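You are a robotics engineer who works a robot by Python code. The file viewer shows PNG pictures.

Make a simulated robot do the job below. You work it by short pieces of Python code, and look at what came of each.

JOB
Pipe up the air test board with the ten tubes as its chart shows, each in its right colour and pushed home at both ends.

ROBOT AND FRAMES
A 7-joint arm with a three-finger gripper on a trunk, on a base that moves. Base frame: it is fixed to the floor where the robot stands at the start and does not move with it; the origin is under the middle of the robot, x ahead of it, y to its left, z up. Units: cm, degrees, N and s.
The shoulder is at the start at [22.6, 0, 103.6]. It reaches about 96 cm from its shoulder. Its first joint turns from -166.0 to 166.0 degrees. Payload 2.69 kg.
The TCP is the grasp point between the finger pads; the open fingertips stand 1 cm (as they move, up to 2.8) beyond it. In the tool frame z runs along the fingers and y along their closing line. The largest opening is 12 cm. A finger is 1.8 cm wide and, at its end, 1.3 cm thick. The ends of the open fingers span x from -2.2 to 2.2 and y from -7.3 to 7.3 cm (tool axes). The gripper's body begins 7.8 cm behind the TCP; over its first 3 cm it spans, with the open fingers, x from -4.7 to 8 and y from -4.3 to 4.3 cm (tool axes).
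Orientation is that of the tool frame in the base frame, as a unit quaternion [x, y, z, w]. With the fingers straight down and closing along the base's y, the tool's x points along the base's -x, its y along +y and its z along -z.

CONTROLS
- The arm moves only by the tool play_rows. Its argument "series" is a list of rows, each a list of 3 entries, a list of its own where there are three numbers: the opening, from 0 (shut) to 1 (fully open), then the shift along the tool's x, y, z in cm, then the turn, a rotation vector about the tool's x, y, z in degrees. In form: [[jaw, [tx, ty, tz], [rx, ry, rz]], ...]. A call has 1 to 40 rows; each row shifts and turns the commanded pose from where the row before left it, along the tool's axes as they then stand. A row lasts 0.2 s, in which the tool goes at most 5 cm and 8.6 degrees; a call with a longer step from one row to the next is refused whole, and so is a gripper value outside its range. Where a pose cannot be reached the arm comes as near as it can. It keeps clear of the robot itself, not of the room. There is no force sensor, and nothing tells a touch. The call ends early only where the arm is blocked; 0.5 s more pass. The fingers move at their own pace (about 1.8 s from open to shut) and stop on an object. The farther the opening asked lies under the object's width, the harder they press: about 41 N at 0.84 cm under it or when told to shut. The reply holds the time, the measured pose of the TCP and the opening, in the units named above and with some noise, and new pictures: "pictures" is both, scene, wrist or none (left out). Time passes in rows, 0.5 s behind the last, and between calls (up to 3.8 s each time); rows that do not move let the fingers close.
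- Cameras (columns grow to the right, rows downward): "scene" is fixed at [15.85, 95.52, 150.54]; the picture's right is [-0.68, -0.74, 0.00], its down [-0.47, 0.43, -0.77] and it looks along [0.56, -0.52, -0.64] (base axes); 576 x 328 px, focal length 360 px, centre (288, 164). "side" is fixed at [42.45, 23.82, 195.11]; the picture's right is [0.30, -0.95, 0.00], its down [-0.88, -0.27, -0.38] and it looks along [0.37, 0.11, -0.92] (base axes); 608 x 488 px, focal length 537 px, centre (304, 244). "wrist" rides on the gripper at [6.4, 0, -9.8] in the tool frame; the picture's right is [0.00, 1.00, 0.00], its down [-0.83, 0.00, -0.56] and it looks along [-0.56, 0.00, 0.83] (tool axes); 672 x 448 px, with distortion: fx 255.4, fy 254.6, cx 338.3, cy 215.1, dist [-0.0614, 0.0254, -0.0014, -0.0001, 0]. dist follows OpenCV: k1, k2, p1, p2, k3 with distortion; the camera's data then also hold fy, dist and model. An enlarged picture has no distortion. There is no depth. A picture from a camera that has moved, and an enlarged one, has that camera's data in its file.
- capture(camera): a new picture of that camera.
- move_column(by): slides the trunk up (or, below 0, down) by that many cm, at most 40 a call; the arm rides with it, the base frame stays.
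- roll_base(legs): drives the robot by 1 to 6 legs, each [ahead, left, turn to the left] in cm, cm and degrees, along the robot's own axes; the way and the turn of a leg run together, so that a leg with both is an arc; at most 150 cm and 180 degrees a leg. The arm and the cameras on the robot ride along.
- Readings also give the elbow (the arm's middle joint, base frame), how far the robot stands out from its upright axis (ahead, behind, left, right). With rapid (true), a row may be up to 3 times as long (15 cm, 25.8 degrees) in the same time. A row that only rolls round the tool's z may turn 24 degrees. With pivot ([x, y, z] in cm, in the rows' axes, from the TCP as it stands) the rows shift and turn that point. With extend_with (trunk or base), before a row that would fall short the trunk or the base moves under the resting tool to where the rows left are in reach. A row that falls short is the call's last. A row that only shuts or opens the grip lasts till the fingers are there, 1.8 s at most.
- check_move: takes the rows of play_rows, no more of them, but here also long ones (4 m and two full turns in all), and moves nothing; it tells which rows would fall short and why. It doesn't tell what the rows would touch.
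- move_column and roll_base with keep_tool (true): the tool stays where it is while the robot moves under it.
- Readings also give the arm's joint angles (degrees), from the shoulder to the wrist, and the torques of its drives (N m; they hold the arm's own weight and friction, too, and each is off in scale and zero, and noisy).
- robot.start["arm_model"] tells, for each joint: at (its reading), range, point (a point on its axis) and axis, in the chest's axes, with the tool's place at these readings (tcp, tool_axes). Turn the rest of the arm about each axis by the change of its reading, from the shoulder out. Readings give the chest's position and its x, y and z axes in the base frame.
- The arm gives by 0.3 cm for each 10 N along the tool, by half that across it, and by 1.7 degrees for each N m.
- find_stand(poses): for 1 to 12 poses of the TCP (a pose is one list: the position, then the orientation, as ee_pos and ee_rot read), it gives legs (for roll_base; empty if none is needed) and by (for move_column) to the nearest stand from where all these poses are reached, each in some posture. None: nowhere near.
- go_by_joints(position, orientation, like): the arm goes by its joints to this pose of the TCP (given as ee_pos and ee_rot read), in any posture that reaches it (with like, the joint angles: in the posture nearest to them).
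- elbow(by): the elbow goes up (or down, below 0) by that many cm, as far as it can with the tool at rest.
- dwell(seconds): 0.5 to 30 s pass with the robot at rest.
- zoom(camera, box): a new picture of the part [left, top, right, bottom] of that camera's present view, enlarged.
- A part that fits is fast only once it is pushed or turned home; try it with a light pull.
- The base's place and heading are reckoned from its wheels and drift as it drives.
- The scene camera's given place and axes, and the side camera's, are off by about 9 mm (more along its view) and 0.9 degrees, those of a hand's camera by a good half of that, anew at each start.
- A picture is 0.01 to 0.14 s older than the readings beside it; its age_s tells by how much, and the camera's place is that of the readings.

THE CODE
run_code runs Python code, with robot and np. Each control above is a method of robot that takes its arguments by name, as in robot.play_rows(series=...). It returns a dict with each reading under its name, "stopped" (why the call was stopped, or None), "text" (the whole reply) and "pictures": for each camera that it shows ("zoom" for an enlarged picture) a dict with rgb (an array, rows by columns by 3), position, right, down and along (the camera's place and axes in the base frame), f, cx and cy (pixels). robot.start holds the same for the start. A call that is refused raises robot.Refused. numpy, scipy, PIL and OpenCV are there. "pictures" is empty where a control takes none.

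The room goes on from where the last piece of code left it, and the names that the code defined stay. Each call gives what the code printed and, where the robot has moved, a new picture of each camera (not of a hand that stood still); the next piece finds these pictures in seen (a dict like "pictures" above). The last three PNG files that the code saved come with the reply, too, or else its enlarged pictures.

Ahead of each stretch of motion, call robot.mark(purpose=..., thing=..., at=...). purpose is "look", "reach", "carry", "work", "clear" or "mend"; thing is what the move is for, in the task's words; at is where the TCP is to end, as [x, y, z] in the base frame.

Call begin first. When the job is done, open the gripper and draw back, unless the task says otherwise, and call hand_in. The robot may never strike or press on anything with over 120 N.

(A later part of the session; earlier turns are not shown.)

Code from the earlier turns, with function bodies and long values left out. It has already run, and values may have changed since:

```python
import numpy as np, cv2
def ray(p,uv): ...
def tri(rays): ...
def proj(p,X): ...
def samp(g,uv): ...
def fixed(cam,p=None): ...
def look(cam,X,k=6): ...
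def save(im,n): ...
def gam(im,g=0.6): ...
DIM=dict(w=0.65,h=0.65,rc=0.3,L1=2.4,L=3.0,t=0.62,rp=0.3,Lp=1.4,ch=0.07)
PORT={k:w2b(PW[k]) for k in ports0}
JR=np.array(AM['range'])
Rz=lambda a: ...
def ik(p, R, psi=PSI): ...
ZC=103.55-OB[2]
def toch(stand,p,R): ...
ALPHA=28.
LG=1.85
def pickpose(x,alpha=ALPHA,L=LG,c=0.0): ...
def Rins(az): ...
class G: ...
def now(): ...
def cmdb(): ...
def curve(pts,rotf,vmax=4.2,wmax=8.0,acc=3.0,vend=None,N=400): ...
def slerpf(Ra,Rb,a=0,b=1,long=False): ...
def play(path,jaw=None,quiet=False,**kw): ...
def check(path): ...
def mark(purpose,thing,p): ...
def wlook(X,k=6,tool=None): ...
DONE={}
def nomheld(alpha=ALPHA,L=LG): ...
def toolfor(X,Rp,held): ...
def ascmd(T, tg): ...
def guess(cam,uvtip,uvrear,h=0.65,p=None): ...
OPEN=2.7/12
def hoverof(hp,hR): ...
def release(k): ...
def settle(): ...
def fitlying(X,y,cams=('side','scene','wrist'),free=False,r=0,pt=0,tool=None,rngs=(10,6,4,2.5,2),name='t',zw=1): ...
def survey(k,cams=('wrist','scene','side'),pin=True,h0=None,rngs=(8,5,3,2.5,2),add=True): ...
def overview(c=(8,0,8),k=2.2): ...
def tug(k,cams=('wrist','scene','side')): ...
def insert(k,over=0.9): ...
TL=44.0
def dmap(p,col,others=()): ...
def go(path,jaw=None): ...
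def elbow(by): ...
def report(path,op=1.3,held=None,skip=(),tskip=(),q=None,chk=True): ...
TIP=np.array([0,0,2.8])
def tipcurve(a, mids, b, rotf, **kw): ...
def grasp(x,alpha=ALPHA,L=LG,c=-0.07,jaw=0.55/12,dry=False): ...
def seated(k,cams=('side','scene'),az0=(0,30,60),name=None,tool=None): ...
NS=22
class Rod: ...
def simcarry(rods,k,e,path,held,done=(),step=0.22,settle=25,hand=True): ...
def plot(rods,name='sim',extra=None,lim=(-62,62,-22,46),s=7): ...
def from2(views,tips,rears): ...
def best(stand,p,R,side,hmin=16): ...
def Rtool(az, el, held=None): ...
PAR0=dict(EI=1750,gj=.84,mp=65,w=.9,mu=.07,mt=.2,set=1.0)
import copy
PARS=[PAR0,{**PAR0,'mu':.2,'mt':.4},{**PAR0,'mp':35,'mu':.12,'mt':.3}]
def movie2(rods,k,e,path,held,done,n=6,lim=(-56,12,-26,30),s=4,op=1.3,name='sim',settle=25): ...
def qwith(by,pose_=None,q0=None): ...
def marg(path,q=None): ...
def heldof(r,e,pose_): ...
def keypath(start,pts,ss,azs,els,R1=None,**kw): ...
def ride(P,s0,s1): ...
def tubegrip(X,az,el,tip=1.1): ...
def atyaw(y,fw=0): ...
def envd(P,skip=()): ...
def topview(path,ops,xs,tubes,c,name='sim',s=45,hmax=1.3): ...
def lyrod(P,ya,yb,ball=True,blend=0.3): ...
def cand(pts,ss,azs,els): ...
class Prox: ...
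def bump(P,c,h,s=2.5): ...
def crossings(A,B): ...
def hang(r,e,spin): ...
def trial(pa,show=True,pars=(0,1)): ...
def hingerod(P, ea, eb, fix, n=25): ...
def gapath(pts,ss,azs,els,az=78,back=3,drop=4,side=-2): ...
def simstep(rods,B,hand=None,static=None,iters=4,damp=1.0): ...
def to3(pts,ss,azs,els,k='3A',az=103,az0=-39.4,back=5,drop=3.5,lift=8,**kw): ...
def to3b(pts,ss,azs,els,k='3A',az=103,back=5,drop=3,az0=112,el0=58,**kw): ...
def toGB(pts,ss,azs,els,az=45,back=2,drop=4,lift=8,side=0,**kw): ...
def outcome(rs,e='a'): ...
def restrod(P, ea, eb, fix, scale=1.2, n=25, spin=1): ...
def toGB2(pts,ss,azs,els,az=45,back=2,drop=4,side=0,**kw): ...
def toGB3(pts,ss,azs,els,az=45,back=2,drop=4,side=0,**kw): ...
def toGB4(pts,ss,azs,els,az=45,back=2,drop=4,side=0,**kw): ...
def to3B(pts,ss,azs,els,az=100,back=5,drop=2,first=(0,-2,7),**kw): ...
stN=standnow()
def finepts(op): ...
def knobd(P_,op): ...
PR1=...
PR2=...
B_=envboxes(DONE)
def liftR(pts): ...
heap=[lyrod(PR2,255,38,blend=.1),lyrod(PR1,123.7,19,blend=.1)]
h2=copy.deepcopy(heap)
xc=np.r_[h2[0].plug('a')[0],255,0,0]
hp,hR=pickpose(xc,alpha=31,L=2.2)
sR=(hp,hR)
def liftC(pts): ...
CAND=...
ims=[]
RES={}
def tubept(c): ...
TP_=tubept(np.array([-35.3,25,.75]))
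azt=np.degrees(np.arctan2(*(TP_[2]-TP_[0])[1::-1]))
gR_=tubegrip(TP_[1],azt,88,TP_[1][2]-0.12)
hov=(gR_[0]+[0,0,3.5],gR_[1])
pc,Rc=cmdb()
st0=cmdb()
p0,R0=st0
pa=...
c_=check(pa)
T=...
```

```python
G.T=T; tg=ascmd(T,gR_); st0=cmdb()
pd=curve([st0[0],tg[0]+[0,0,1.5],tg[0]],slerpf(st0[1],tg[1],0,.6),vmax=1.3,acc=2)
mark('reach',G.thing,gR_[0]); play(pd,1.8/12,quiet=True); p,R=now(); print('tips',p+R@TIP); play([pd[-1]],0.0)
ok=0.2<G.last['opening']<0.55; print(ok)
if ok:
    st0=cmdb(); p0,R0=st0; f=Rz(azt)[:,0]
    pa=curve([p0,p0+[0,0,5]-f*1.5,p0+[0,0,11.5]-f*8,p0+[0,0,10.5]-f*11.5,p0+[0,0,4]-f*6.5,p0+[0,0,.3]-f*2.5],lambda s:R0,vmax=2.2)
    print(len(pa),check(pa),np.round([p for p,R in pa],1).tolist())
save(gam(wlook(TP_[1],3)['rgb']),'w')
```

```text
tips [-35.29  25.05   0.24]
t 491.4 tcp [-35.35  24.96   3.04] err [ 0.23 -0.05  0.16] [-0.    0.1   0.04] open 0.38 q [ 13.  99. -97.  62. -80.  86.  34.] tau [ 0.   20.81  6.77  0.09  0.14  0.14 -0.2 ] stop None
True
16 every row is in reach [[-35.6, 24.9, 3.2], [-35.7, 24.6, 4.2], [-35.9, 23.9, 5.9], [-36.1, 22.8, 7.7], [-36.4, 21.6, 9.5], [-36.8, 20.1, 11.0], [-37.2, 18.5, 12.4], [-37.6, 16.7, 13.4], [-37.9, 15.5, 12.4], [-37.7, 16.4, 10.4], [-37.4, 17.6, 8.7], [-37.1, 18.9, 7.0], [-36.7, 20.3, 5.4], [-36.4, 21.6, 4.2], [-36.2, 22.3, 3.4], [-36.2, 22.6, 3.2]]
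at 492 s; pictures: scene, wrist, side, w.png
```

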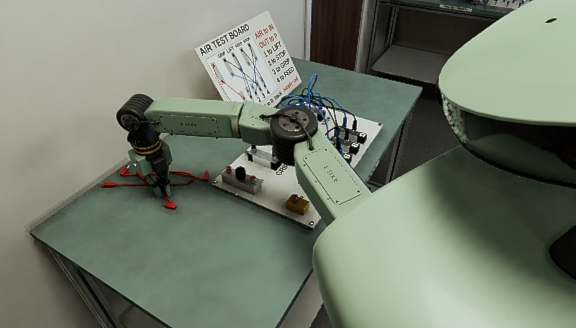

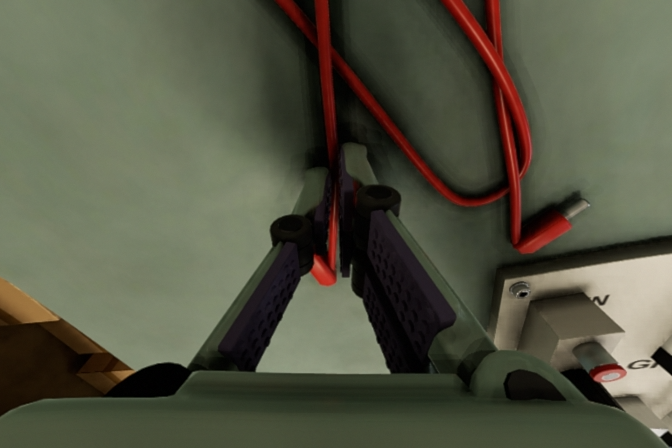

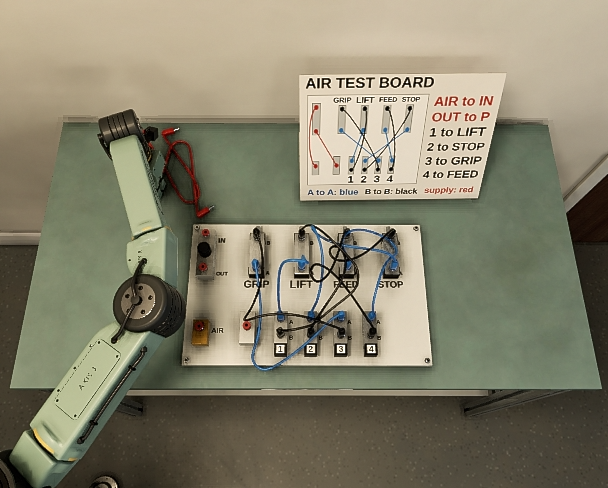

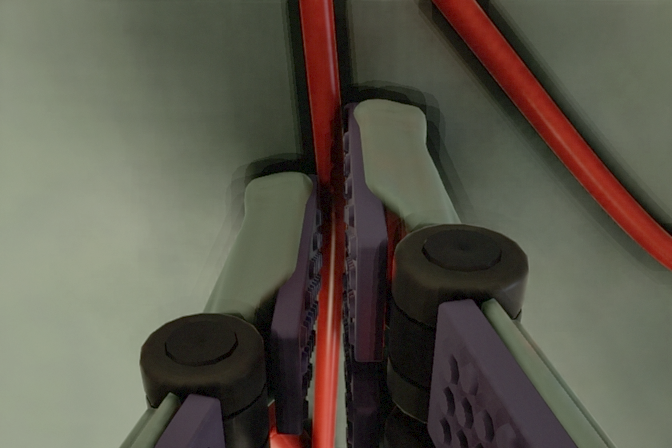

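```python
import inspect
mark('carry',G.thing,pa[-1][0]); go(pa)
overview(c=(-35,22,0))
```

```text
t 495.0 tcp [-36.03  22.68   3.32] err [0.15 0.09 0.14] [-0.19  0.27  0.15] open 0.38 q [ 17. 100. -96.  70. -79.  86.  38.] tau [ 0.42 20.2   7.05 -0.07 -0.05  0.02 -0.14] stop None
swivel, elbow h [79. 28.]
at 495 s; pictures: scene, wrist, side, v1.png, v2.png
```

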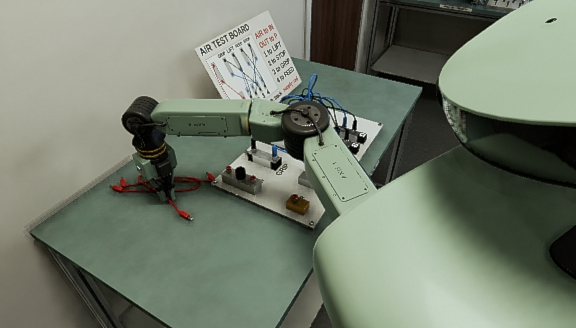

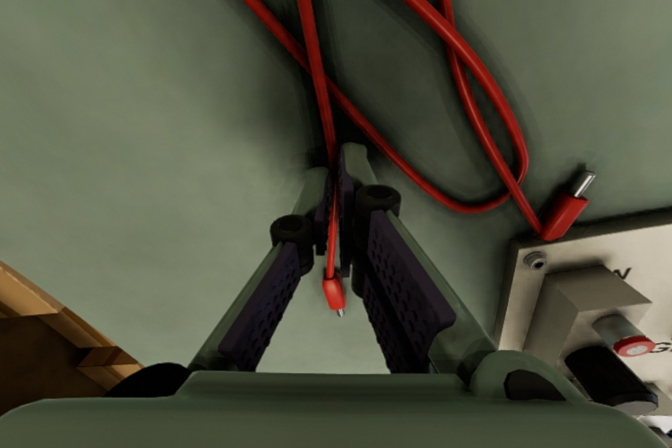

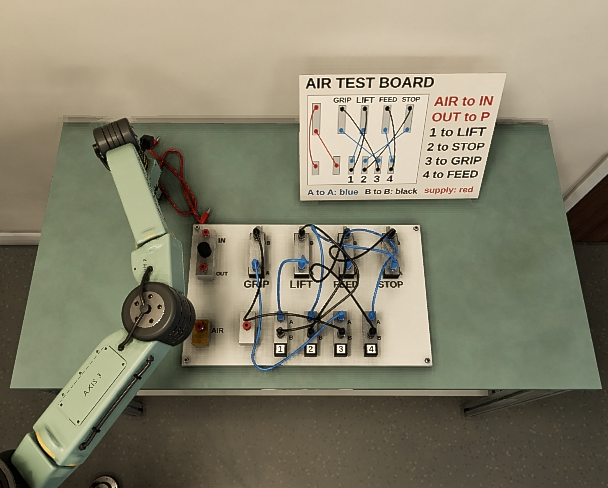

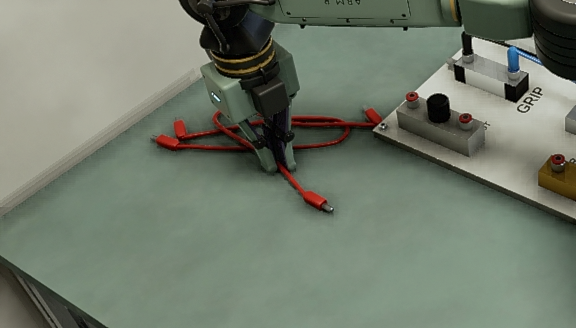

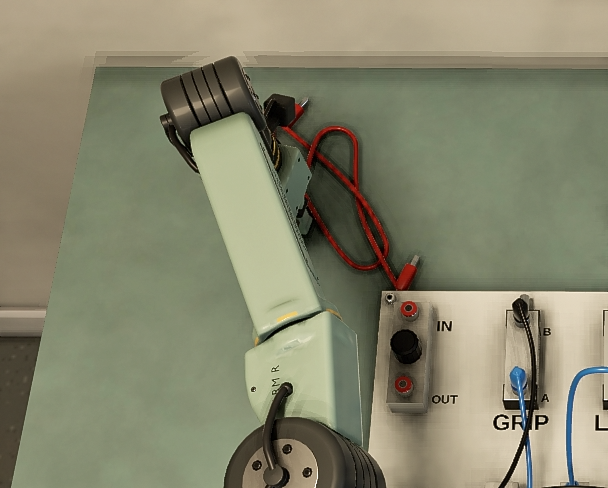

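```python
print(ALPHA,LG,DIM,TIP)
save(gam(look('scene',np.array([-38,14,0.8]),6)['rgb'],.8),'a')
T=now(); save(gam(wlook(np.array([-38,14,0.8]),5,T)['rgb']),'b')
```

```text
28.0 1.85 {'w': 0.65, 'h': 0.65, 'rc': 0.39, 'L1': 2.44, 'L': 3.0, 't': 0.61, 'rp': 0.3, 'Lp': 1.38, 'ch': 0.07} [0.  0.  2.8]
at 495 s; pictures: a.png, b.png
```

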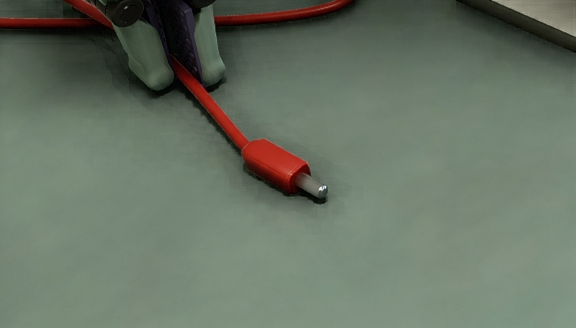

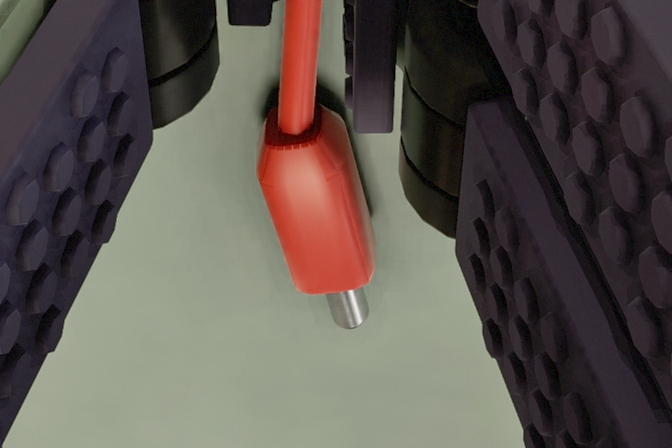

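```python
vs=look('scene',np.array([-38,14,0.8]),6); vw=wlook(np.array([-38,14,0.8]),5,T)
x0=from2([vs,vw],[(324,192),(352,322)],[(245,149),(294,133)])
X,y=guess('scene',(324,192),(245,149),p=vs); print(X,y)
x=fitlying(X,y,cams=('scene','wrist'),tool=T,free=True)
```

```text
len 4.47 [0.06 0.06 0.12 0.12] [-38.32  13.02   0.86 -91.95   1.11   0.  ]
length 4.58
[-38.28  13.23   0.65] -91.95935167662597
plug [-38.34  13.07   0.74 -93.18  -0.53   9.79] hand off [-0.1   0.04 -0.02] sd [0.02 0.03 0.03 0.16 0.23 0.99] rms 0.36
at 495 s; pictures: t.png
```

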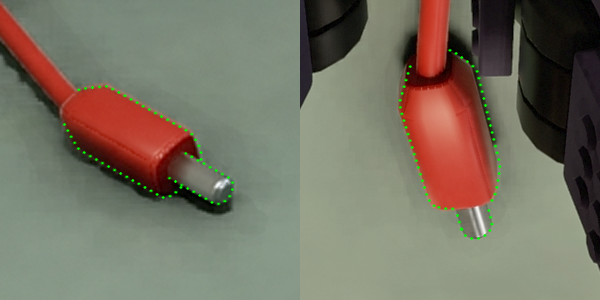

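```python
xc=x.copy(); xc[4]=0; xc[5]=0; xc[2]=0.66
print(G.stand)
for al,L in [(28,1.85),(31,2.0),(31,2.2),(34,2.2),(34,2.0)]:
    H_=nomheld(al,L)
    print(al,L,[ (az,knobd(toolfor(PORT['IN'],Rins(az),H_),1.3),knobd(toolfor(PORT['IN'],Rins(az),H_),2.2),best(G.stand,*toolfor(PORT['IN'],Rins(az),H_),1)) for az in (40,60,90,100,106,115,125)])
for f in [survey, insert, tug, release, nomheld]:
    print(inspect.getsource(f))
```

```text
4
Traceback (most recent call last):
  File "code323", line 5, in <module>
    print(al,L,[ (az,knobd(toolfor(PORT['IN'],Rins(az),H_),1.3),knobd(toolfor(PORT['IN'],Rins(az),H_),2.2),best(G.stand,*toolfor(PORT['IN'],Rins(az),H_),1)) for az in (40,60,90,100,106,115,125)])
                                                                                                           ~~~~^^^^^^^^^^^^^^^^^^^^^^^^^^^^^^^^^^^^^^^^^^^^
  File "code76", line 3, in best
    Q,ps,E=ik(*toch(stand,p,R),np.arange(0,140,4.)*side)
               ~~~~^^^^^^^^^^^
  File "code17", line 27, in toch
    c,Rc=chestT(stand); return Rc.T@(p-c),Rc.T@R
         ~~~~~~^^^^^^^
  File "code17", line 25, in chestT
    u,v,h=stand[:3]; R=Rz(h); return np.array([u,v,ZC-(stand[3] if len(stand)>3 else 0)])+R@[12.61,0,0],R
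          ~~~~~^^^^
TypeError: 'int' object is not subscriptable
at 495 s; pictures: none, as the robot has not moved
```

```python
print([k for k in dir(G) if not k.startswith('_')])
ST=(-57.5,-60.1,62.3)
for al,L in [(28,1.85),(31,2.0),(31,2.2),(34,2.2),(34,2.0)]:
    H_=nomheld(al,L)
    print(al,L,[ (az,knobd(toolfor(PORT['IN'],Rins(az),H_),1.3),knobd(toolfor(PORT['IN'],Rins(az),H_),2.2),best(ST,*toolfor(PORT['IN'],Rins(az),H_),1)) for az in (40,60,90,100,106,115,125)])
```

```text
['H', 'M', 'T', 'V', 'al', 'cmd', 'corr', 'half', 'held', 'ims', 'jaw', 'last', 'lastmove', 'mount', 'off', 'par', 'pics', 'stand', 'tau0', 'thing', 'usepin', 'w', 'z', 'zero']
28 1.85 [(40, -0.25, -0.7, 18), (60, -0.98, -0.98, 11), (90, -0.7, -0.33, 18), (100, -0.09, 0.19, 24), (106, 0.11, 0.11, 27), (115, 0.04, 0.04, 27), (125, -0.09, -0.1, 27)]
31 2.0 [(40, -0.25, -0.7, 19), (60, -0.87, -0.88, 13), (90, -0.57, -0.32, 19), (100, -0.09, 0.36, 25), (106, 0.3, 0.3, 26), (115, 0.18, 0.18, 26), (125, 0.05, 0.01, 27)]
31 2.2 [(40, -0.25, -0.7, 19), (60, -0.75, -0.75, 13), (90, -0.46, -0.25, 19), (100, -0.08, 0.36, 25), (106, 0.32, 0.47, 26), (115, 0.36, 0.36, 26), (125, 0.21, 0.18, 26)]
34 2.2 [(40, -0.25, -0.7, 19), (60, -0.73, -0.73, 14), (90, -0.43, -0.21, 20), (100, -0.07, 0.37, 25), (106, 0.32, 0.51, 26), (115, 0.39, 0.39, 26), (125, 0.23, 0.2, 26)]
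34 2.0 [(40, -0.25, -0.7, 19), (60, -0.83, -0.83, 14), (90, -0.49, -0.29, 20), (100, -0.09, 0.36, 25), (106, 0.32, 0.34, 26), (115, 0.22, 0.22, 26), (125, 0.07, 0.03, 26)]
at 495 s; pictures: none, as the robot has not moved
```

```python
AL,LL=31,2.2
hp,hR=pickpose(xc,AL,LL); hov=(hoverof(hp,hR),hR); st0=cmdb(); p0,R0=st0
print(OPEN*12, hp, hov[0], p0)
pa=tipcurve(st0,[ (p0+R0@TIP)*0.6+(hov[0]+hR@TIP)*0.4+[0,0,1.2]],hov,slerpf(R0,hR,0,0.95),vmax=2.0,acc=3,wmax=7)
report(pa,2.7)
print([np.round(p+R@TIP,1).tolist() for p,R in pa])
```

```text
2.7 [-38.18  15.94   3.55] [-38.14  16.56   6.18] [-36.18  22.59   3.18]
rows 10 every row is in reach
 env 0.5table 1.1table 1.5table 1.8table 2.0table 2.1 2.3 2.4 2.6 2.6
 tubes 22.9 22.9 23.1 23.3 23.5 23.7 23.9 24.0 24.1 24.1
 arm to tubes 16.5 env (11.5, 'wall') margin 0.0 q end [   0.  102. -111.   43.  -58.  115.   16.] elbow 28
 arm to tubes 16.5 env (11.5, 'wall') margin 0.0 q end [   0.  102. -111.   43.  -58.  115.   16.] elbow 28
[[-36.2, 22.4, 0.6], [-36.4, 21.8, 1.1], [-36.6, 20.9, 1.6], [-36.9, 20.1, 2.1], [-37.1, 19.2, 2.5], [-37.3, 18.3, 2.9], [-37.6, 17.4, 3.2], [-37.9, 16.3, 3.5], [-38.1, 15.4, 3.7], [-38.2, 15.1, 3.8]]
at 495 s; pictures: scene, wrist, side
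```

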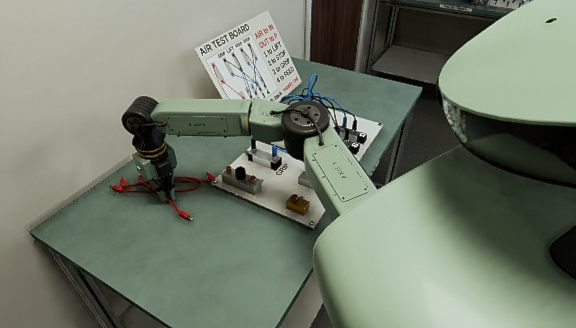

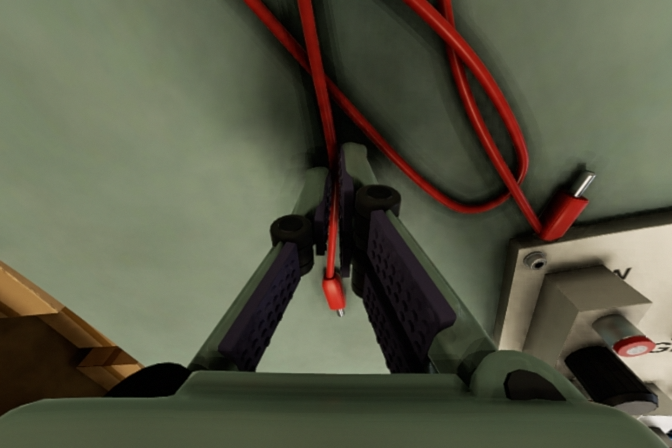

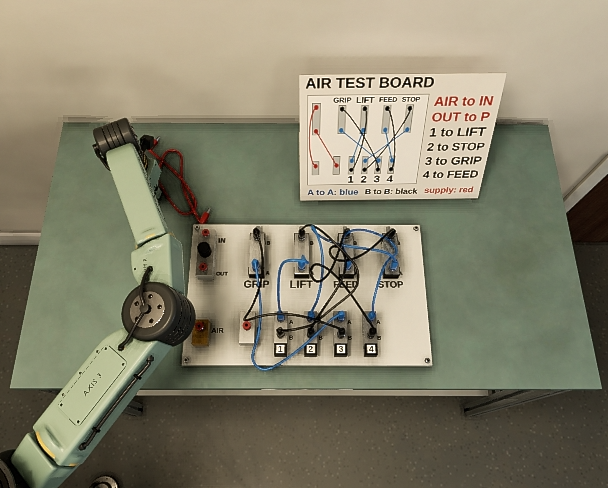

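```python
print(JR.T)
marg(pa)
for by in (5,10,15,20):
    print(by); marg(pa,qwith(by))
for al in (28,31):
    hp_,hR_=pickpose(xc,al,2.2); print(al,best(ST,hp_,hR_,1),best(ST,hoverof(hp_,hR_),hR_,1))
    Q,ps,E=ik(*toch(ST,hp_,hR_),np.arange(0,140,10.))
    for q_,p_,e_ in zip(Q,ps,E):
        if q_[1]>0 and q_[5]>0: print(p_,q_.round(0),round(e_[2]+ZC))
```

```text
[[-164.  -66. -147.    2. -164. -115. -172.]
 [ 164.  124.  147.  147.  164.  115.  172.]]
    [147.  22.  34.  36.  85.   0. 133.] end [   0.  102. -111.   43.  -58.  115.   16.] [66. 28.] lowest elbow 27
    [147.  22.  34.  36.  84.   0. 133.] end [   0.  102. -111.   43.  -58.  115.   16.] [66. 28.] lowest elbow 27
5
    [149.  14.  32.  36.  99.   1. 136.] end [  -0.  103. -113.   43.  -56.  114.   16.] [64. 29.] lowest elbow 28
    [149.  14.  27.  36.  98.   2. 136.] end [  -1.  105. -118.   43.  -52.  113.   15.] [59. 29.] lowest elbow 29
10
    [156.   4.  13.  36. 118.   5. 143.] end [  -4.  109. -134.   43.  -39.  109.   10.] [43. 31.] lowest elbow 30
    [156.   4.   4.  36. 118.   7. 143.] end [  -7.  111. -143.   43.  -31.  107.    8.] [34. 32.] lowest elbow 31
15
    [155.   0.   0.  36. 128.   7. 148.] end [  -8.  112. -147.   43.  -28.  106.    6.] [30. 33.] lowest elbow 31
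    [155.   0.   0.  36. 127.   7. 147.] end [  -8.  112. -147.   43.  -28.  106.    6.] [30. 33.] lowest elbow 31
20
    [155.   0.   0.  36. 128.   7. 148.] end [  -8.  112. -147.   43.  -28.  106.    6.] [30. 33.] lowest elbow 31
    [155.   0.   0.  36. 127.   7. 147.] end [  -8.  112. -147.   43.  -28.  106.    6.] [30. 33.] lowest elbow 31
28 13 11
0.0 [ -20.  119. -180.   53.   -2.   94.   -4.] 36
10.0 [ -15.  118. -169.   53.  -11.   94.    0.] 36
20.0 [ -10.  117. -157.   53.  -20.   95.    4.] 35
30.0 [  -5.  115. -147.   53.  -28.   97.    8.] 34
40.0 [  -2.  112. -136.   53.  -36.   99.   12.] 33
50.0 [   1.  109. -126.   53.  -45.  102.   16.] 31
60.0 [   4.  105. -116.   53.  -53.  106.   19.] 30
70.0 [   6.  101. -107.   53.  -61.  109.   21.] 27
80.0 [  7.  96. -98.  53. -69. 113.  23.] 25
90.0 [  7.  92. -89.  53. -78. 118.  25.] 23
100.0 [  6.  87. -80.  53. -86. 122.  25.] 21
110.0 [  5.  83. -71.  53. -95. 127.  25.] 19
120.0 [   3.   79.  -62.   53. -105.  131.   24.] 17
130.0 [   1.   75.  -52.   53. -115.  135.   22.] 15
31 9 7
0.0 [ -20.  115. -180.   47.   -2.   99.   -4.] 34
10.0 [ -15.  115. -169.   47.  -11.   99.   -0.] 34
20.0 [ -11.  114. -158.   47.  -20.  100.    3.] 33
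30.0 [  -7.  112. -147.   47.  -28.  102.    7.] 32
40.0 [  -4.  109. -137.   47.  -36.  104.   11.] 31
50.0 [  -1.  106. -127.   47.  -45.  107.   14.] 30
60.0 [   1.  103. -117.   47.  -53.  110.   17.] 28
70.0 [   3.   99. -108.   47.  -61.  113.   19.] 27
80.0 [  4.  95. -99.  47. -70. 117.  21.] 25
90.0 [  4.  91. -89.  47. -78. 121.  22.] 23
100.0 [  3.  87. -80.  47. -87. 125.  23.] 21
110.0 [  2.  84. -71.  47. -96. 129.  22.] 19
120.0 [   1.   80.  -62.   47. -106.  132.   21.] 17
130.0 [  -1.   77.  -52.   47. -117.  136.   19.] 16
at 495 s; pictures: none, as the robot has not moved
```

```python
for al,L in [(28,2.2),(29,2.2),(29,2.3)]:
    H_=nomheld(al,L)
    print(al,L,[ (az,knobd(toolfor(PORT['IN'],Rins(az),H_),1.3),knobd(toolfor(PORT['IN'],Rins(az),H_),2.7),knobd(toolfor(PORT['IN']-[0,0,.1],Rins(az),H_),1.3)) for az in (106,108,110,112,115)])
AL,LL=29,2.2
hp,hR=pickpose(xc,AL,LL); hov=(hoverof(hp,hR)-[0,0,0.3],hR)
pa=tipcurve(st0,[ (p0+R0@TIP)*0.6+(hov[0]+hR@TIP)*0.4+[0,0,1.2]],hov,slerpf(R0,hR,0,0.95),vmax=2.0,acc=3,wmax=7)
marg(pa); print(check(pa))
mark('reach',G.thing,hp)
play([st0],1.6/12,quiet=True)
go(pa,OPEN)
T=settle(); x=fitlying(xc[:3],xc[3],cams=('scene','wrist'),tool=T,free=True)
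```

```text
28 2.2 [(106, 0.32, 0.43, 0.32), (108, 0.4, 0.41, 0.31), (110, 0.38, 0.38, 0.3), (112, 0.35, 0.35, 0.27), (115, 0.32, 0.32, 0.23)]
29 2.2 [(106, 0.32, 0.45, 0.32), (108, 0.42, 0.42, 0.33), (110, 0.39, 0.39, 0.31), (112, 0.38, 0.38, 0.28), (115, 0.33, 0.33, 0.25)]
29 2.3 [(106, 0.32, 0.53, 0.32), (108, 0.46, 0.51, 0.42), (110, 0.49, 0.49, 0.39), (112, 0.46, 0.46, 0.38), (115, 0.42, 0.42, 0.33)]
    [147.  23.  43.  41.  85.   0. 133.] end [   4.  100. -103.   47.  -65.  115.   20.] [74. 27.] lowest elbow 27
    [147.  23.  43.  41.  84.   0. 133.] end [   3.  100. -103.   47.  -65.  115.   20.] [74. 27.] lowest elbow 27
every row is in reach
t 498.2 tcp [-37.96  16.44   6.01] err [0.19 0.02 0.12] [-0.23  0.29  0.19] open 2.63 q [   3.  101. -106.   47.  -62.  114.   19.] tau [-0.11 21.51  5.06 -1.35  0.35  1.25 -0.21] stop None
swivel, elbow h [71. 28.]
plug [-38.21  12.75   0.49 -97.54   4.96   6.43] hand off [-0.08  0.09  0.01] sd [0.02 0.03 0.03 0.2  0.47 0.91] rms 0.48
at 498 s; pictures: scene, wrist, side, t.png
```

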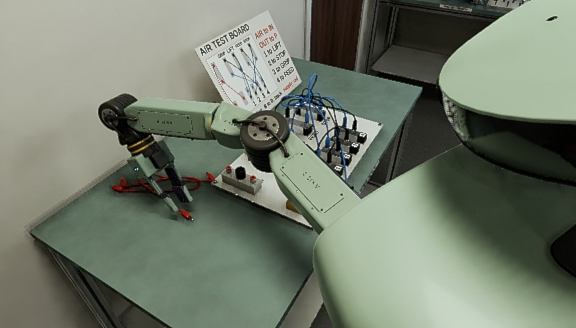

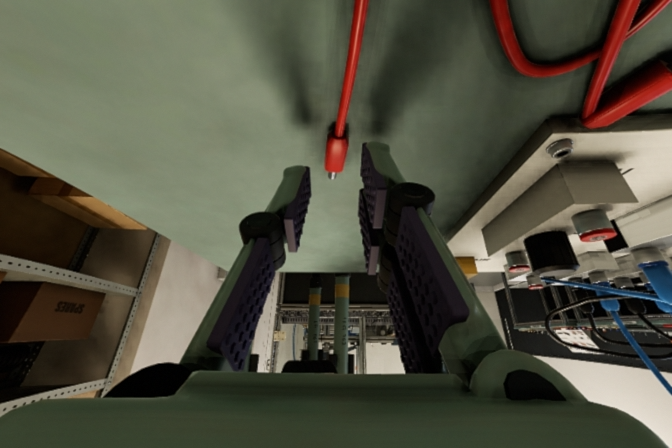

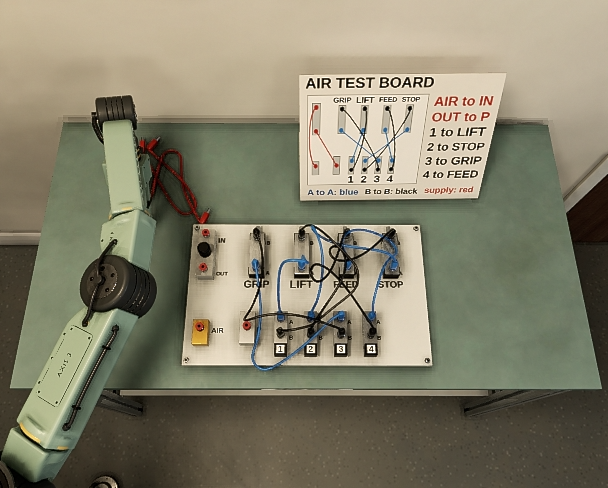

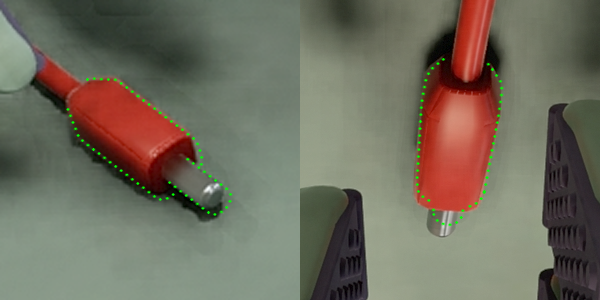

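```python
x=fitlying([-38.25,12.75,0.65],-96,cams=('scene','wrist'),tool=T,free=False,rngs=(14,10,6,4,2.5,2))
x2=fitlying(x[:3],x[3],cams=('scene','wrist'),tool=T,free=True,name='t2')
```

```text
plug [-38.27  12.79   0.65 -99.66  -0.01   0.05] hand off [-0.05  0.12 -0.  ] sd [0.01 0.01 0.   0.11 0.09 0.1 ] rms 0.45
plug [-38.29  12.78   0.67 -99.67  -0.19   3.55] hand off [-0.07  0.11  0.02] sd [0.02 0.03 0.03 0.12 0.28 0.8 ] rms 0.42
at 498 s; pictures: t.png, t2.png
```

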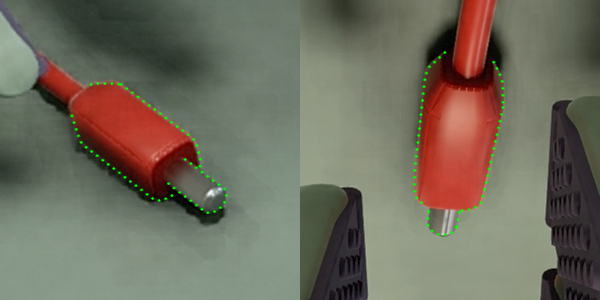

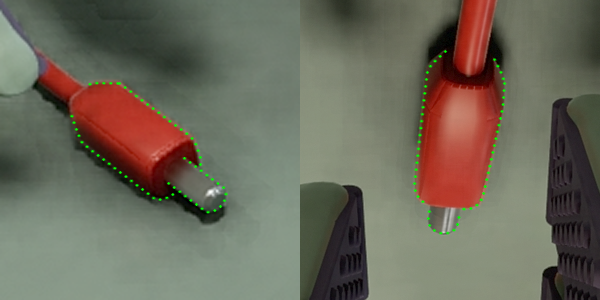

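```python
AL,LL=29,2.25
d=grasp(x,AL,LL,dry=True); marg(d); print(check(d))
grasp(x,AL,LL)
```

```text
[156.  23.  43.  47. 100.   1. 143.] end [   8.   97. -101.   54.  -64.  111.   29.] [77. 26.] lowest elbow 26
    [157.  23.  41.  47. 102.   2. 144.] end [   7.  100. -106.   54.  -60.  109.   28.] [71. 27.] lowest elbow 27
every row is in reach
t 500.9 tcp [-37.82  15.4    3.69] err [0.27 0.   0.43] [ 0.02 -0.16 -0.06] open 1.31 q [   6.  102. -110.   53.  -56.  108.   26.] tau [-0.78 18.59  5.2  -0.49  0.95  0.63 -0.25] stop None
at 501 s; pictures: scene, wrist, side, g.png
```

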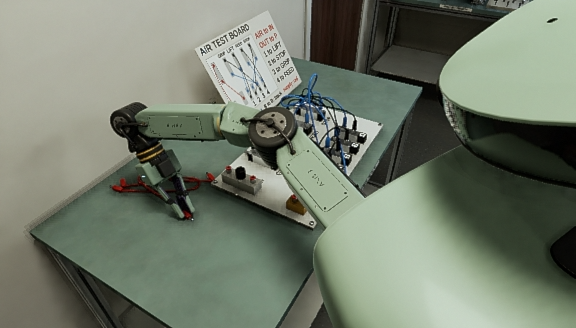

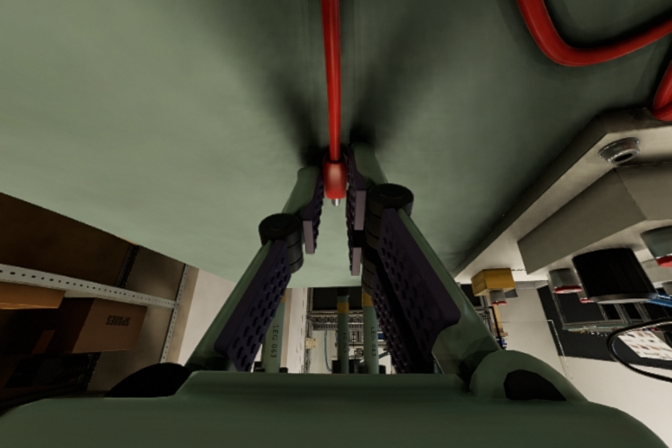

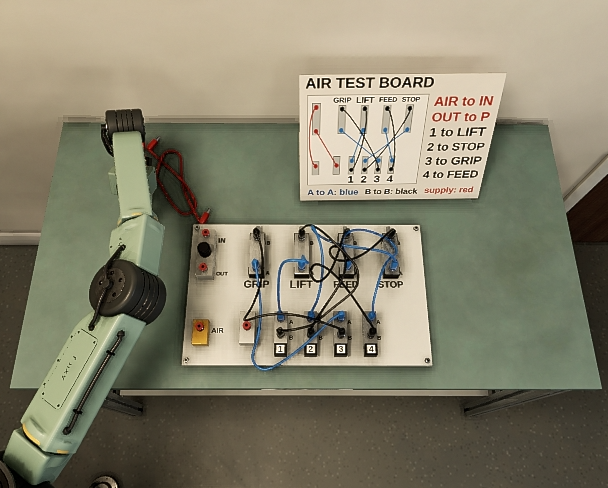

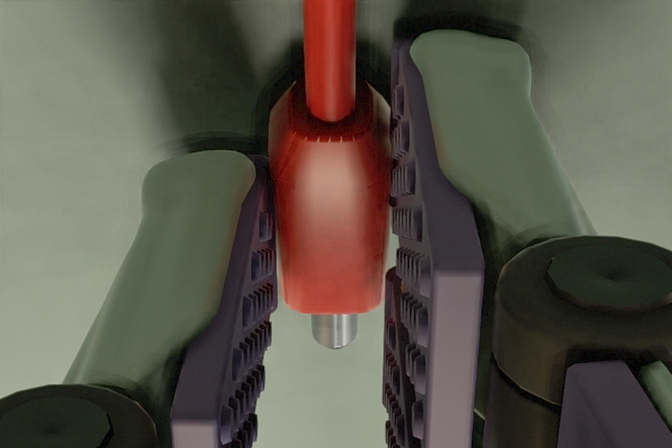

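```python
save(gam(look('side',np.array([-32,30,0.5]),3.6)['rgb'],.9),'a'); save(gam(look('scene',np.array([-33,31,0.5]),4.5)['rgb'],.8),'b')
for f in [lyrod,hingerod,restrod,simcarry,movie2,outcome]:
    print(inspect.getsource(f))
print(PARS)
```

```text
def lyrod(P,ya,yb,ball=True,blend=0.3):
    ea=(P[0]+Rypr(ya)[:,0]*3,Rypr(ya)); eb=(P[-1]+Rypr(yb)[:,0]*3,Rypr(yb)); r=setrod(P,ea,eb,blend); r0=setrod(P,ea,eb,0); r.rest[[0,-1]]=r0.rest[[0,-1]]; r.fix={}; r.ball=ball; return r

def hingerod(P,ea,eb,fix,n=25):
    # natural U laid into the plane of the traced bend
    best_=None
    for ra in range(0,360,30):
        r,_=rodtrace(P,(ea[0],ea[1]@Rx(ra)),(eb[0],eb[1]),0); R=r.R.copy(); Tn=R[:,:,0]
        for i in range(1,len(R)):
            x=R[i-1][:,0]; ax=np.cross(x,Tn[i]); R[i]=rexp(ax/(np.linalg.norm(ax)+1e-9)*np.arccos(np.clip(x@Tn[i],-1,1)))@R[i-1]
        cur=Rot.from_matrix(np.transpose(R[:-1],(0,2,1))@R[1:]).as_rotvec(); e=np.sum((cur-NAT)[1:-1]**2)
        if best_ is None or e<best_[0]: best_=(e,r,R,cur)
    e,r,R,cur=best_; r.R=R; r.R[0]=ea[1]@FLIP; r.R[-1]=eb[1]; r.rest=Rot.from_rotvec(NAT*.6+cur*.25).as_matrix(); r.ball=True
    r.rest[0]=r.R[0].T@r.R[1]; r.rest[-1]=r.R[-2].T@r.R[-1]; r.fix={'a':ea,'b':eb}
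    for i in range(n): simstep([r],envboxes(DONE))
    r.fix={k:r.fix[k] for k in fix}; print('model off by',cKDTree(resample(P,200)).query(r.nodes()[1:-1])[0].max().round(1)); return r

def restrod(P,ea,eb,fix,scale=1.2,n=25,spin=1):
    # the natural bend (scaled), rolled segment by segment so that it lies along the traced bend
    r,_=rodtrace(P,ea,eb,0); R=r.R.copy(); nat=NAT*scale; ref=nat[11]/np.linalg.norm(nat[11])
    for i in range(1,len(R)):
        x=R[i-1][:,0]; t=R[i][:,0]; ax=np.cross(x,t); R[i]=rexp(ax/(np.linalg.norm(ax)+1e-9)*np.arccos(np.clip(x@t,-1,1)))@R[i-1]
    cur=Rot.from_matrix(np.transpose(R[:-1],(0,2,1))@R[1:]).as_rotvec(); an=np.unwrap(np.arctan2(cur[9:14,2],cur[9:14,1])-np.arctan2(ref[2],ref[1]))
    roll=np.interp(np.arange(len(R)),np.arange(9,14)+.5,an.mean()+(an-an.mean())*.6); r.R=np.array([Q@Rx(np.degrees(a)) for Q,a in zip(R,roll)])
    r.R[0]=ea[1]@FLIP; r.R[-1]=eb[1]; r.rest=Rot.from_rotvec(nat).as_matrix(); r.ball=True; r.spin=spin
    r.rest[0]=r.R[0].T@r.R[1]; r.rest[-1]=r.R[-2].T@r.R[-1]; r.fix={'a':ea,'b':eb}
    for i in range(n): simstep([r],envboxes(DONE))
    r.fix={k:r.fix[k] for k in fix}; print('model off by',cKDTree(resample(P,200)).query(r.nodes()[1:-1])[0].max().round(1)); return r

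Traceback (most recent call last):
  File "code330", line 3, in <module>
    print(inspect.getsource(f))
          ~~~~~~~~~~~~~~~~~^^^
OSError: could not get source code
at 501 s; pictures: a.png, b.png
```

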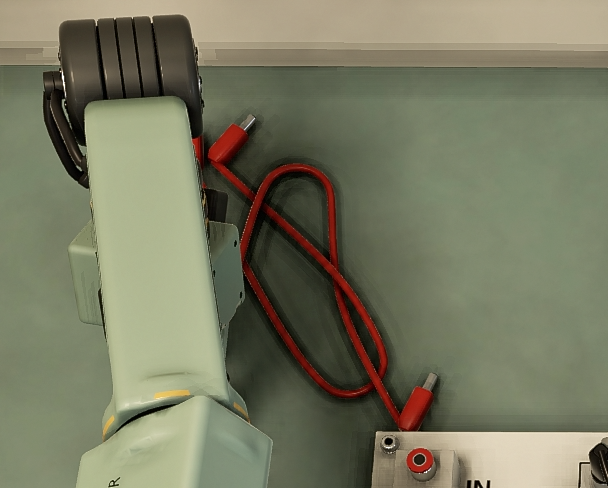

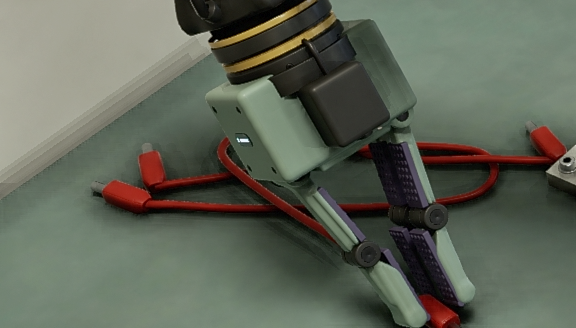

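```python
st0=cmdb(); p0,R0=st0
for els in ([100,75,55],[95,65,45],[90,60,38]):
  for az in (85,):
    pa=keypath(st0,[p0+[0,1,5],(-36,22,22),(-34.5,26,38),(-35,24,49)],[0.1,0.4,0.75,1.0] if False else [0.4,0.75,1.0],[82,az,az],els)
    print(els,az,len(pa),check(pa)); marg(pa)
```

```text
[100, 75, 55] 85 20 would fall short: row 5, 6, 7 (row 5: joint 3, 6 at its end (1 is at the shoulder); short by 2.1 cm and 0.0 degrees; another posture of the arm reaches the last pose; with extend_with the robot looks for a place from which the rows are in reach)
    [0. 0. 0. 0. 0. 0. 0.] end [ 151.  -66. -147.   85.  -36. -115. -172.] [-149.   10.] lowest elbow -3
    [114.   0.   0.   0. 107.   0. 138.] end [ -22.  124. -145.    2.  -36.  109.  -12.] [-146.   40.] lowest elbow 17
[95, 65, 45] 85 21 would fall short: row 5, 6, 7 (row 5: joint 3, 6 at its end (1 is at the shoulder); short by 2.0 cm and 0.0 degrees; another posture of the arm reaches the last pose; with extend_with the robot looks for a place from which the rows are in reach)
    [141.   0.   0.   0.  75.   0. 146.] end [ 23. 124. -63.  62. -89.  86.  25.] [93. 43.] lowest elbow 23
    [134.   0.   0.   0.  75.   0. 146.] end [ 23. 124. -63.  62. -89.  86.  25.] [93. 43.] lowest elbow 22
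[90, 60, 38] 85 22 would fall short: row 5, 6, 7 (row 5: joint 3, 6 at its end (1 is at the shoulder); short by 1.9 cm and 0.0 degrees; another posture of the arm reaches the last pose; with extend_with the robot looks for a place from which the rows are in reach)
    [0. 0. 0. 0. 0. 0. 0.] end [ 164.  -66. -147.    2. -164. -115.   -7.] [33. 10.] lowest elbow 9
    [134.   0.   0.  13.  75.   0. 142.] end [ 30. 124. -64.  71. -89.  77.  30.] [88. 43.] lowest elbow 28
at 501 s; pictures: scene, wrist, side
```

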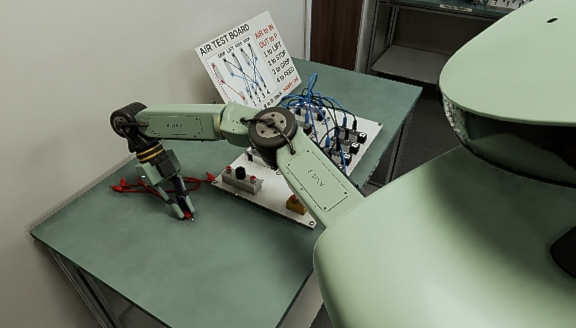

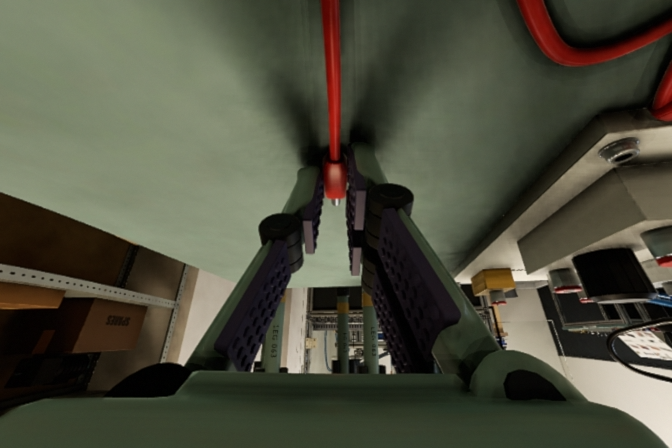

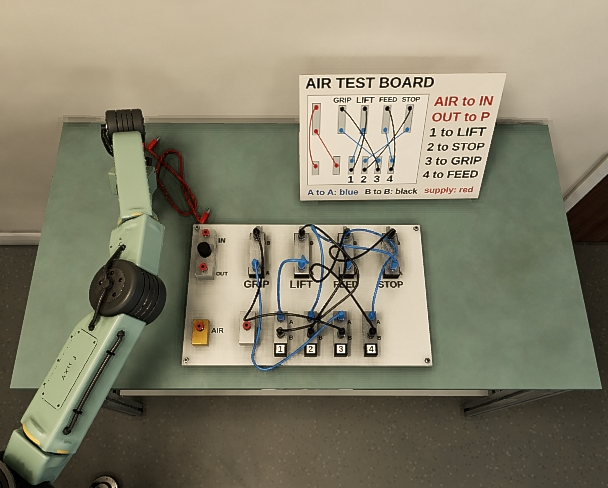

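```python
az0=x[3]+180
for els in ([119,104,80,58,48],[119,102,76,54,42],[119,100,72,50,38]):
    pa=keypath(st0,[p0+[0,1,5],(-36,22,22),(-34.5,26,38),(-35,24,49)],[0,0.15,0.4,0.75,1.0],[az0,az0,83,85,87],els,vmax=3.0)
    print(els,len(pa),check(pa)); marg(pa)
for P_ in [(-35,24,49),(-36,20,50),(-40,15,50),(-46,0,50),(-48,-5,48)]:
    print(P_,[(el,best(ST,np.array(P_,float),Rtool(90,el),1)) for el in (30,40,50,60,70)])
```

```text
[119, 104, 80, 58, 48] 22 every row is in reach
    [139.   0.  37.  52.  75.   8. 141.] end [ 20. 124. -62.  56. -89.  90.  21.] [96. 43.] lowest elbow 28
    [142.   6.  37.  52.  63.   8. 138.] end [  16.  118.  -52.   56. -101.   97.   20.] [110.  41.] lowest elbow 28
[119, 102, 76, 54, 42] 22 every row is in reach
    [136.   0.  37.  53.  76.   8. 139.] end [ 26. 124. -63.  66. -88.  82.  25.] [91. 43.] lowest elbow 28
    [139.   7.  37.  53.  64.   8. 136.] end [  22.  117.  -53.   66. -100.   90.   25.] [106.  40.] lowest elbow 28
[119, 100, 72, 50, 38] 23 every row is in reach
    [133.   1.  37.  53.  76.   8. 137.] end [ 30. 123. -63.  71. -88.  77.  28.] [89. 43.] lowest elbow 28
    [136.   8.  37.  53.  64.   8. 134.] end [  25.  116.  -54.   71. -100.   85.   27.] [104.  39.] lowest elbow 28
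(-35, 24, 49) [(30, 22), (40, 16), (50, 10), (60, 1), (70, -99)]
(-36, 20, 50) [(30, 20), (40, 14), (50, 8), (60, 2), (70, -99)]
(-40, 15, 50) [(30, 17), (40, 13), (50, 7), (60, 1), (70, -3)]
(-46, 0, 50) [(30, 11), (40, 7), (50, 3), (60, -1), (70, -5)]
(-48, -5, 48) [(30, 9), (40, 6), (50, 3), (60, 0), (70, -3)]
at 501 s; pictures: scene, wrist, side
```

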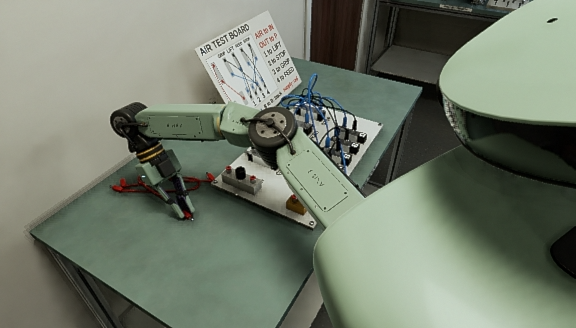

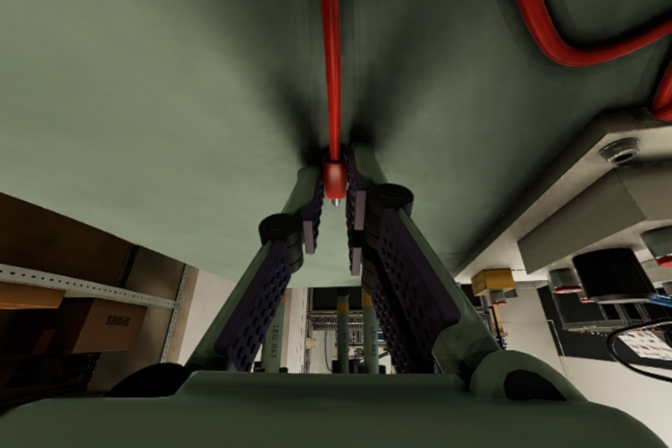

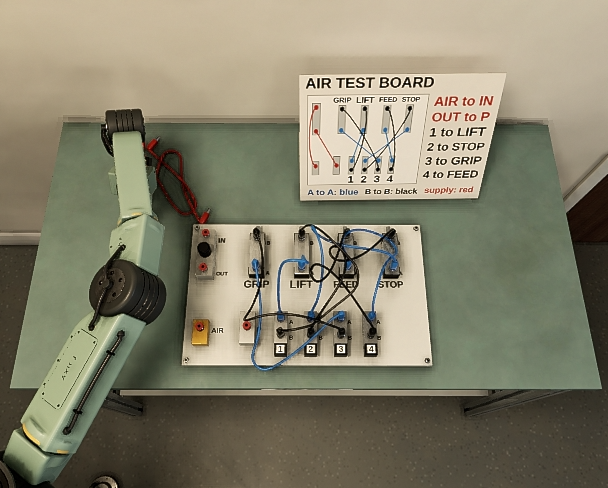

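```python
pa=keypath(st0,[p0+[0,1,5],(-36,22,22),(-34.5,26,38),(-35,24,49)],[0,0.15,0.4,0.75,1.0],[az0,az0,83,85,87],[119,102,76,54,44],vmax=3.0)
print(check(pa)); mark('carry',G.thing,pa[-1][0]); go(pa)
overview(c=(-33,25,20),k=1.9)
```

```text
every row is in reach
t 505.8 tcp [-34.64  24.08  49.25] err [0.36 0.08 0.25] [-0.08  0.14  0.21] open 1.31 q [  19.  117.  -53.   62. -100.   92.   22.] tau [ 0.68 17.85  5.46  1.1  -0.59 -1.4  -0.13] stop None
swivel, elbow h [108.  40.]
at 507 s; pictures: scene, wrist, side, v1.png, v2.png
```

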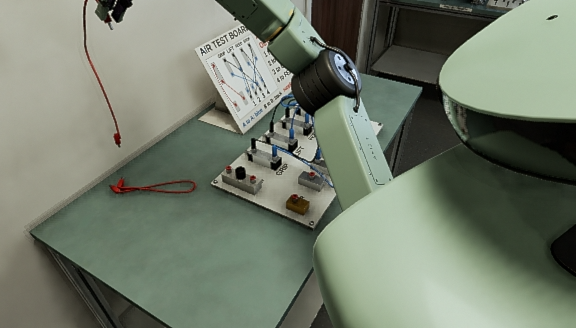

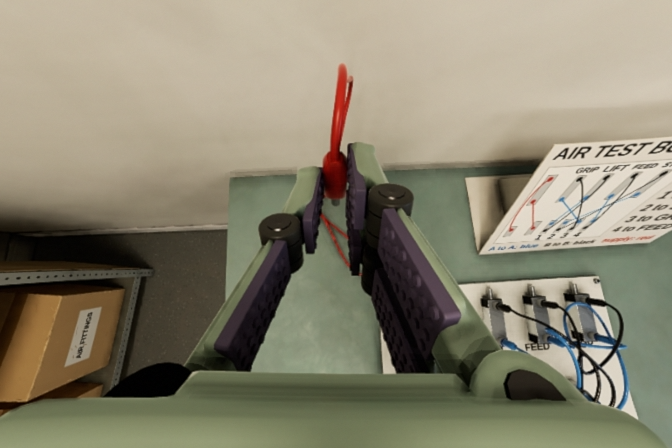

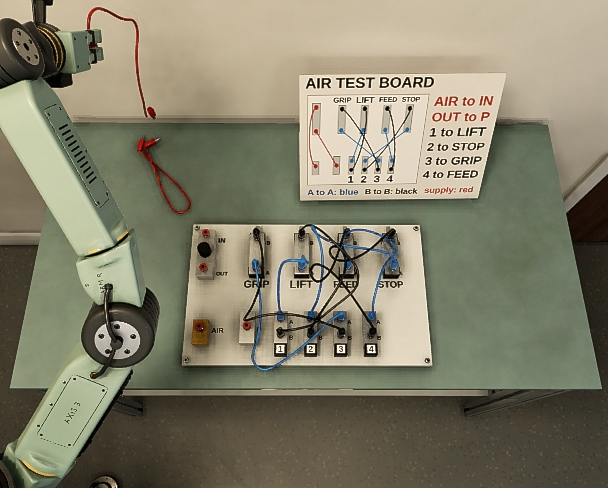

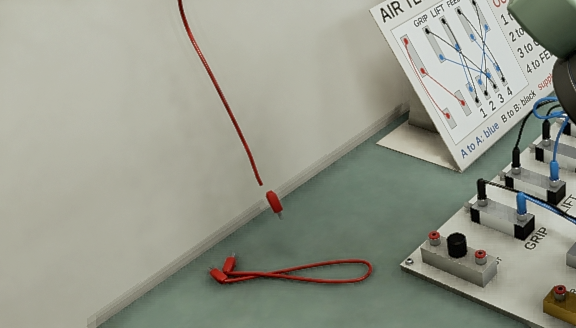

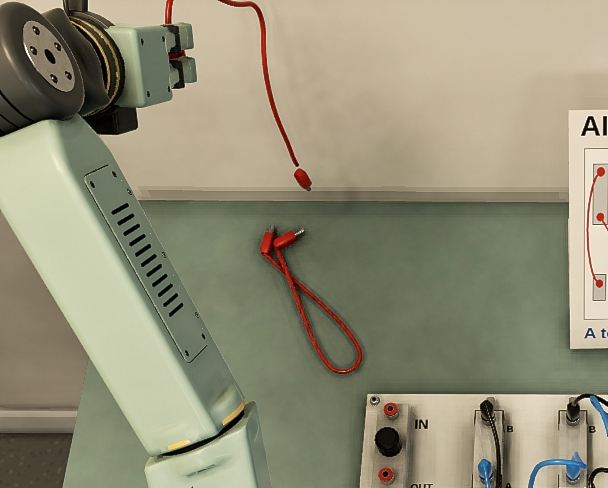

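```python
s_=fixed('scene',robot.capture(camera='scene')['pictures']['scene']); d_=fixed('side',robot.capture(camera='side')['pictures']['side'])
Xd,e=tri([ray(s_,(117,138)),ray(d_,(151,112))]); print(Xd,e)
a_=look('scene',Xd,6); b_=look('side',Xd,6)
save(gam(a_['rgb'],.8),'a'); save(gam(b_['rgb'],.8),'b')
```

```text
[-34.75  37.47  14.28] [0.12198173600655274, 0.12198173600653016]
at 512 s; pictures: a.png, b.png
```

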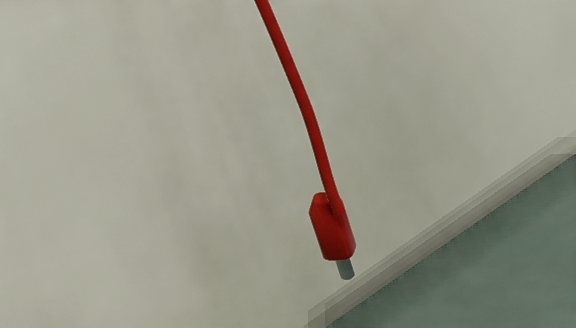

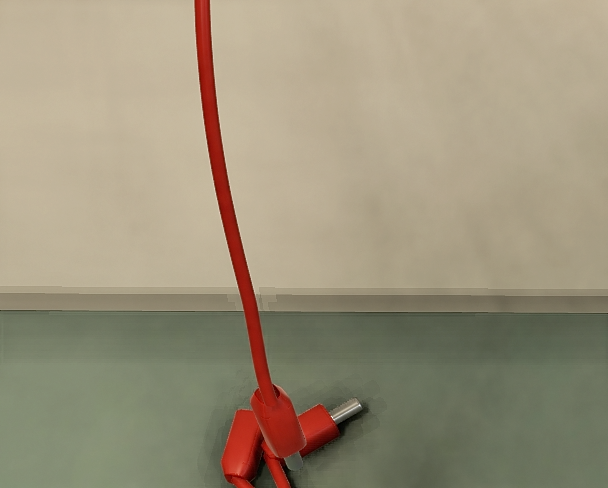

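```python
print(PARS)
save(gam(look('scene',np.array([-35,33,30.]),1.7)['rgb'],.8),'a'); save(gam(look('side',np.array([-35,33,35.]),2.2)['rgb'],.8),'b')
```

```text
[{'EI': 1750, 'gj': 0.84, 'mp': 65, 'w': 0.9, 'mu': 0.07, 'mt': 0.2, 'set': 1.0}, {'EI': 1750, 'gj': 0.84, 'mp': 65, 'w': 0.9, 'mu': 0.2, 'mt': 0.4, 'set': 1.0}, {'EI': 1750, 'gj': 0.84, 'mp': 35, 'w': 0.9, 'mu': 0.12, 'mt': 0.3, 'set': 1.0}]
at 516 s; pictures: a.png, b.png
```

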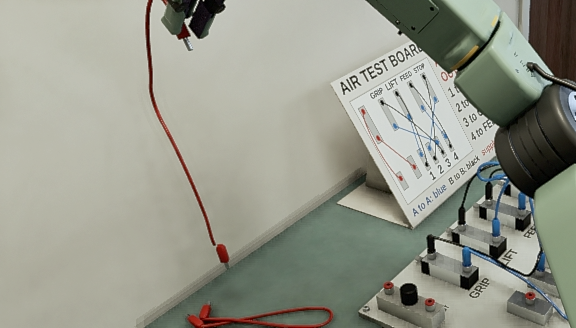

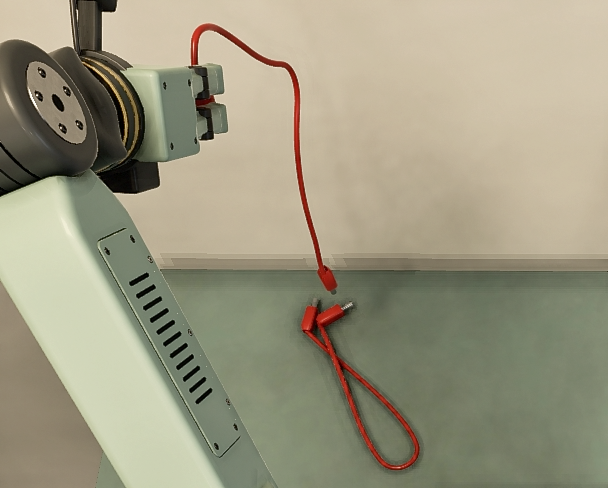

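```python
print(TL,NS)
va=look('scene',np.array([-35,33,30.]),1.7); vb=look('side',np.array([-35,33,35.]),2.2)
save(gam(va['rgb'],.8),'a'); save(gam(vb['rgb'],.8),'b')
T=now(); H=G.held; fc=T[0]+T[1]@H[0]; Rc=T[1]@H[1]; print(fc,Rc[:,0])
```

```text
44.0 22
[-34.55  26.12  45.78] [-0.01 -0.26 -0.97]
at 520 s; pictures: a.png, b.png
```

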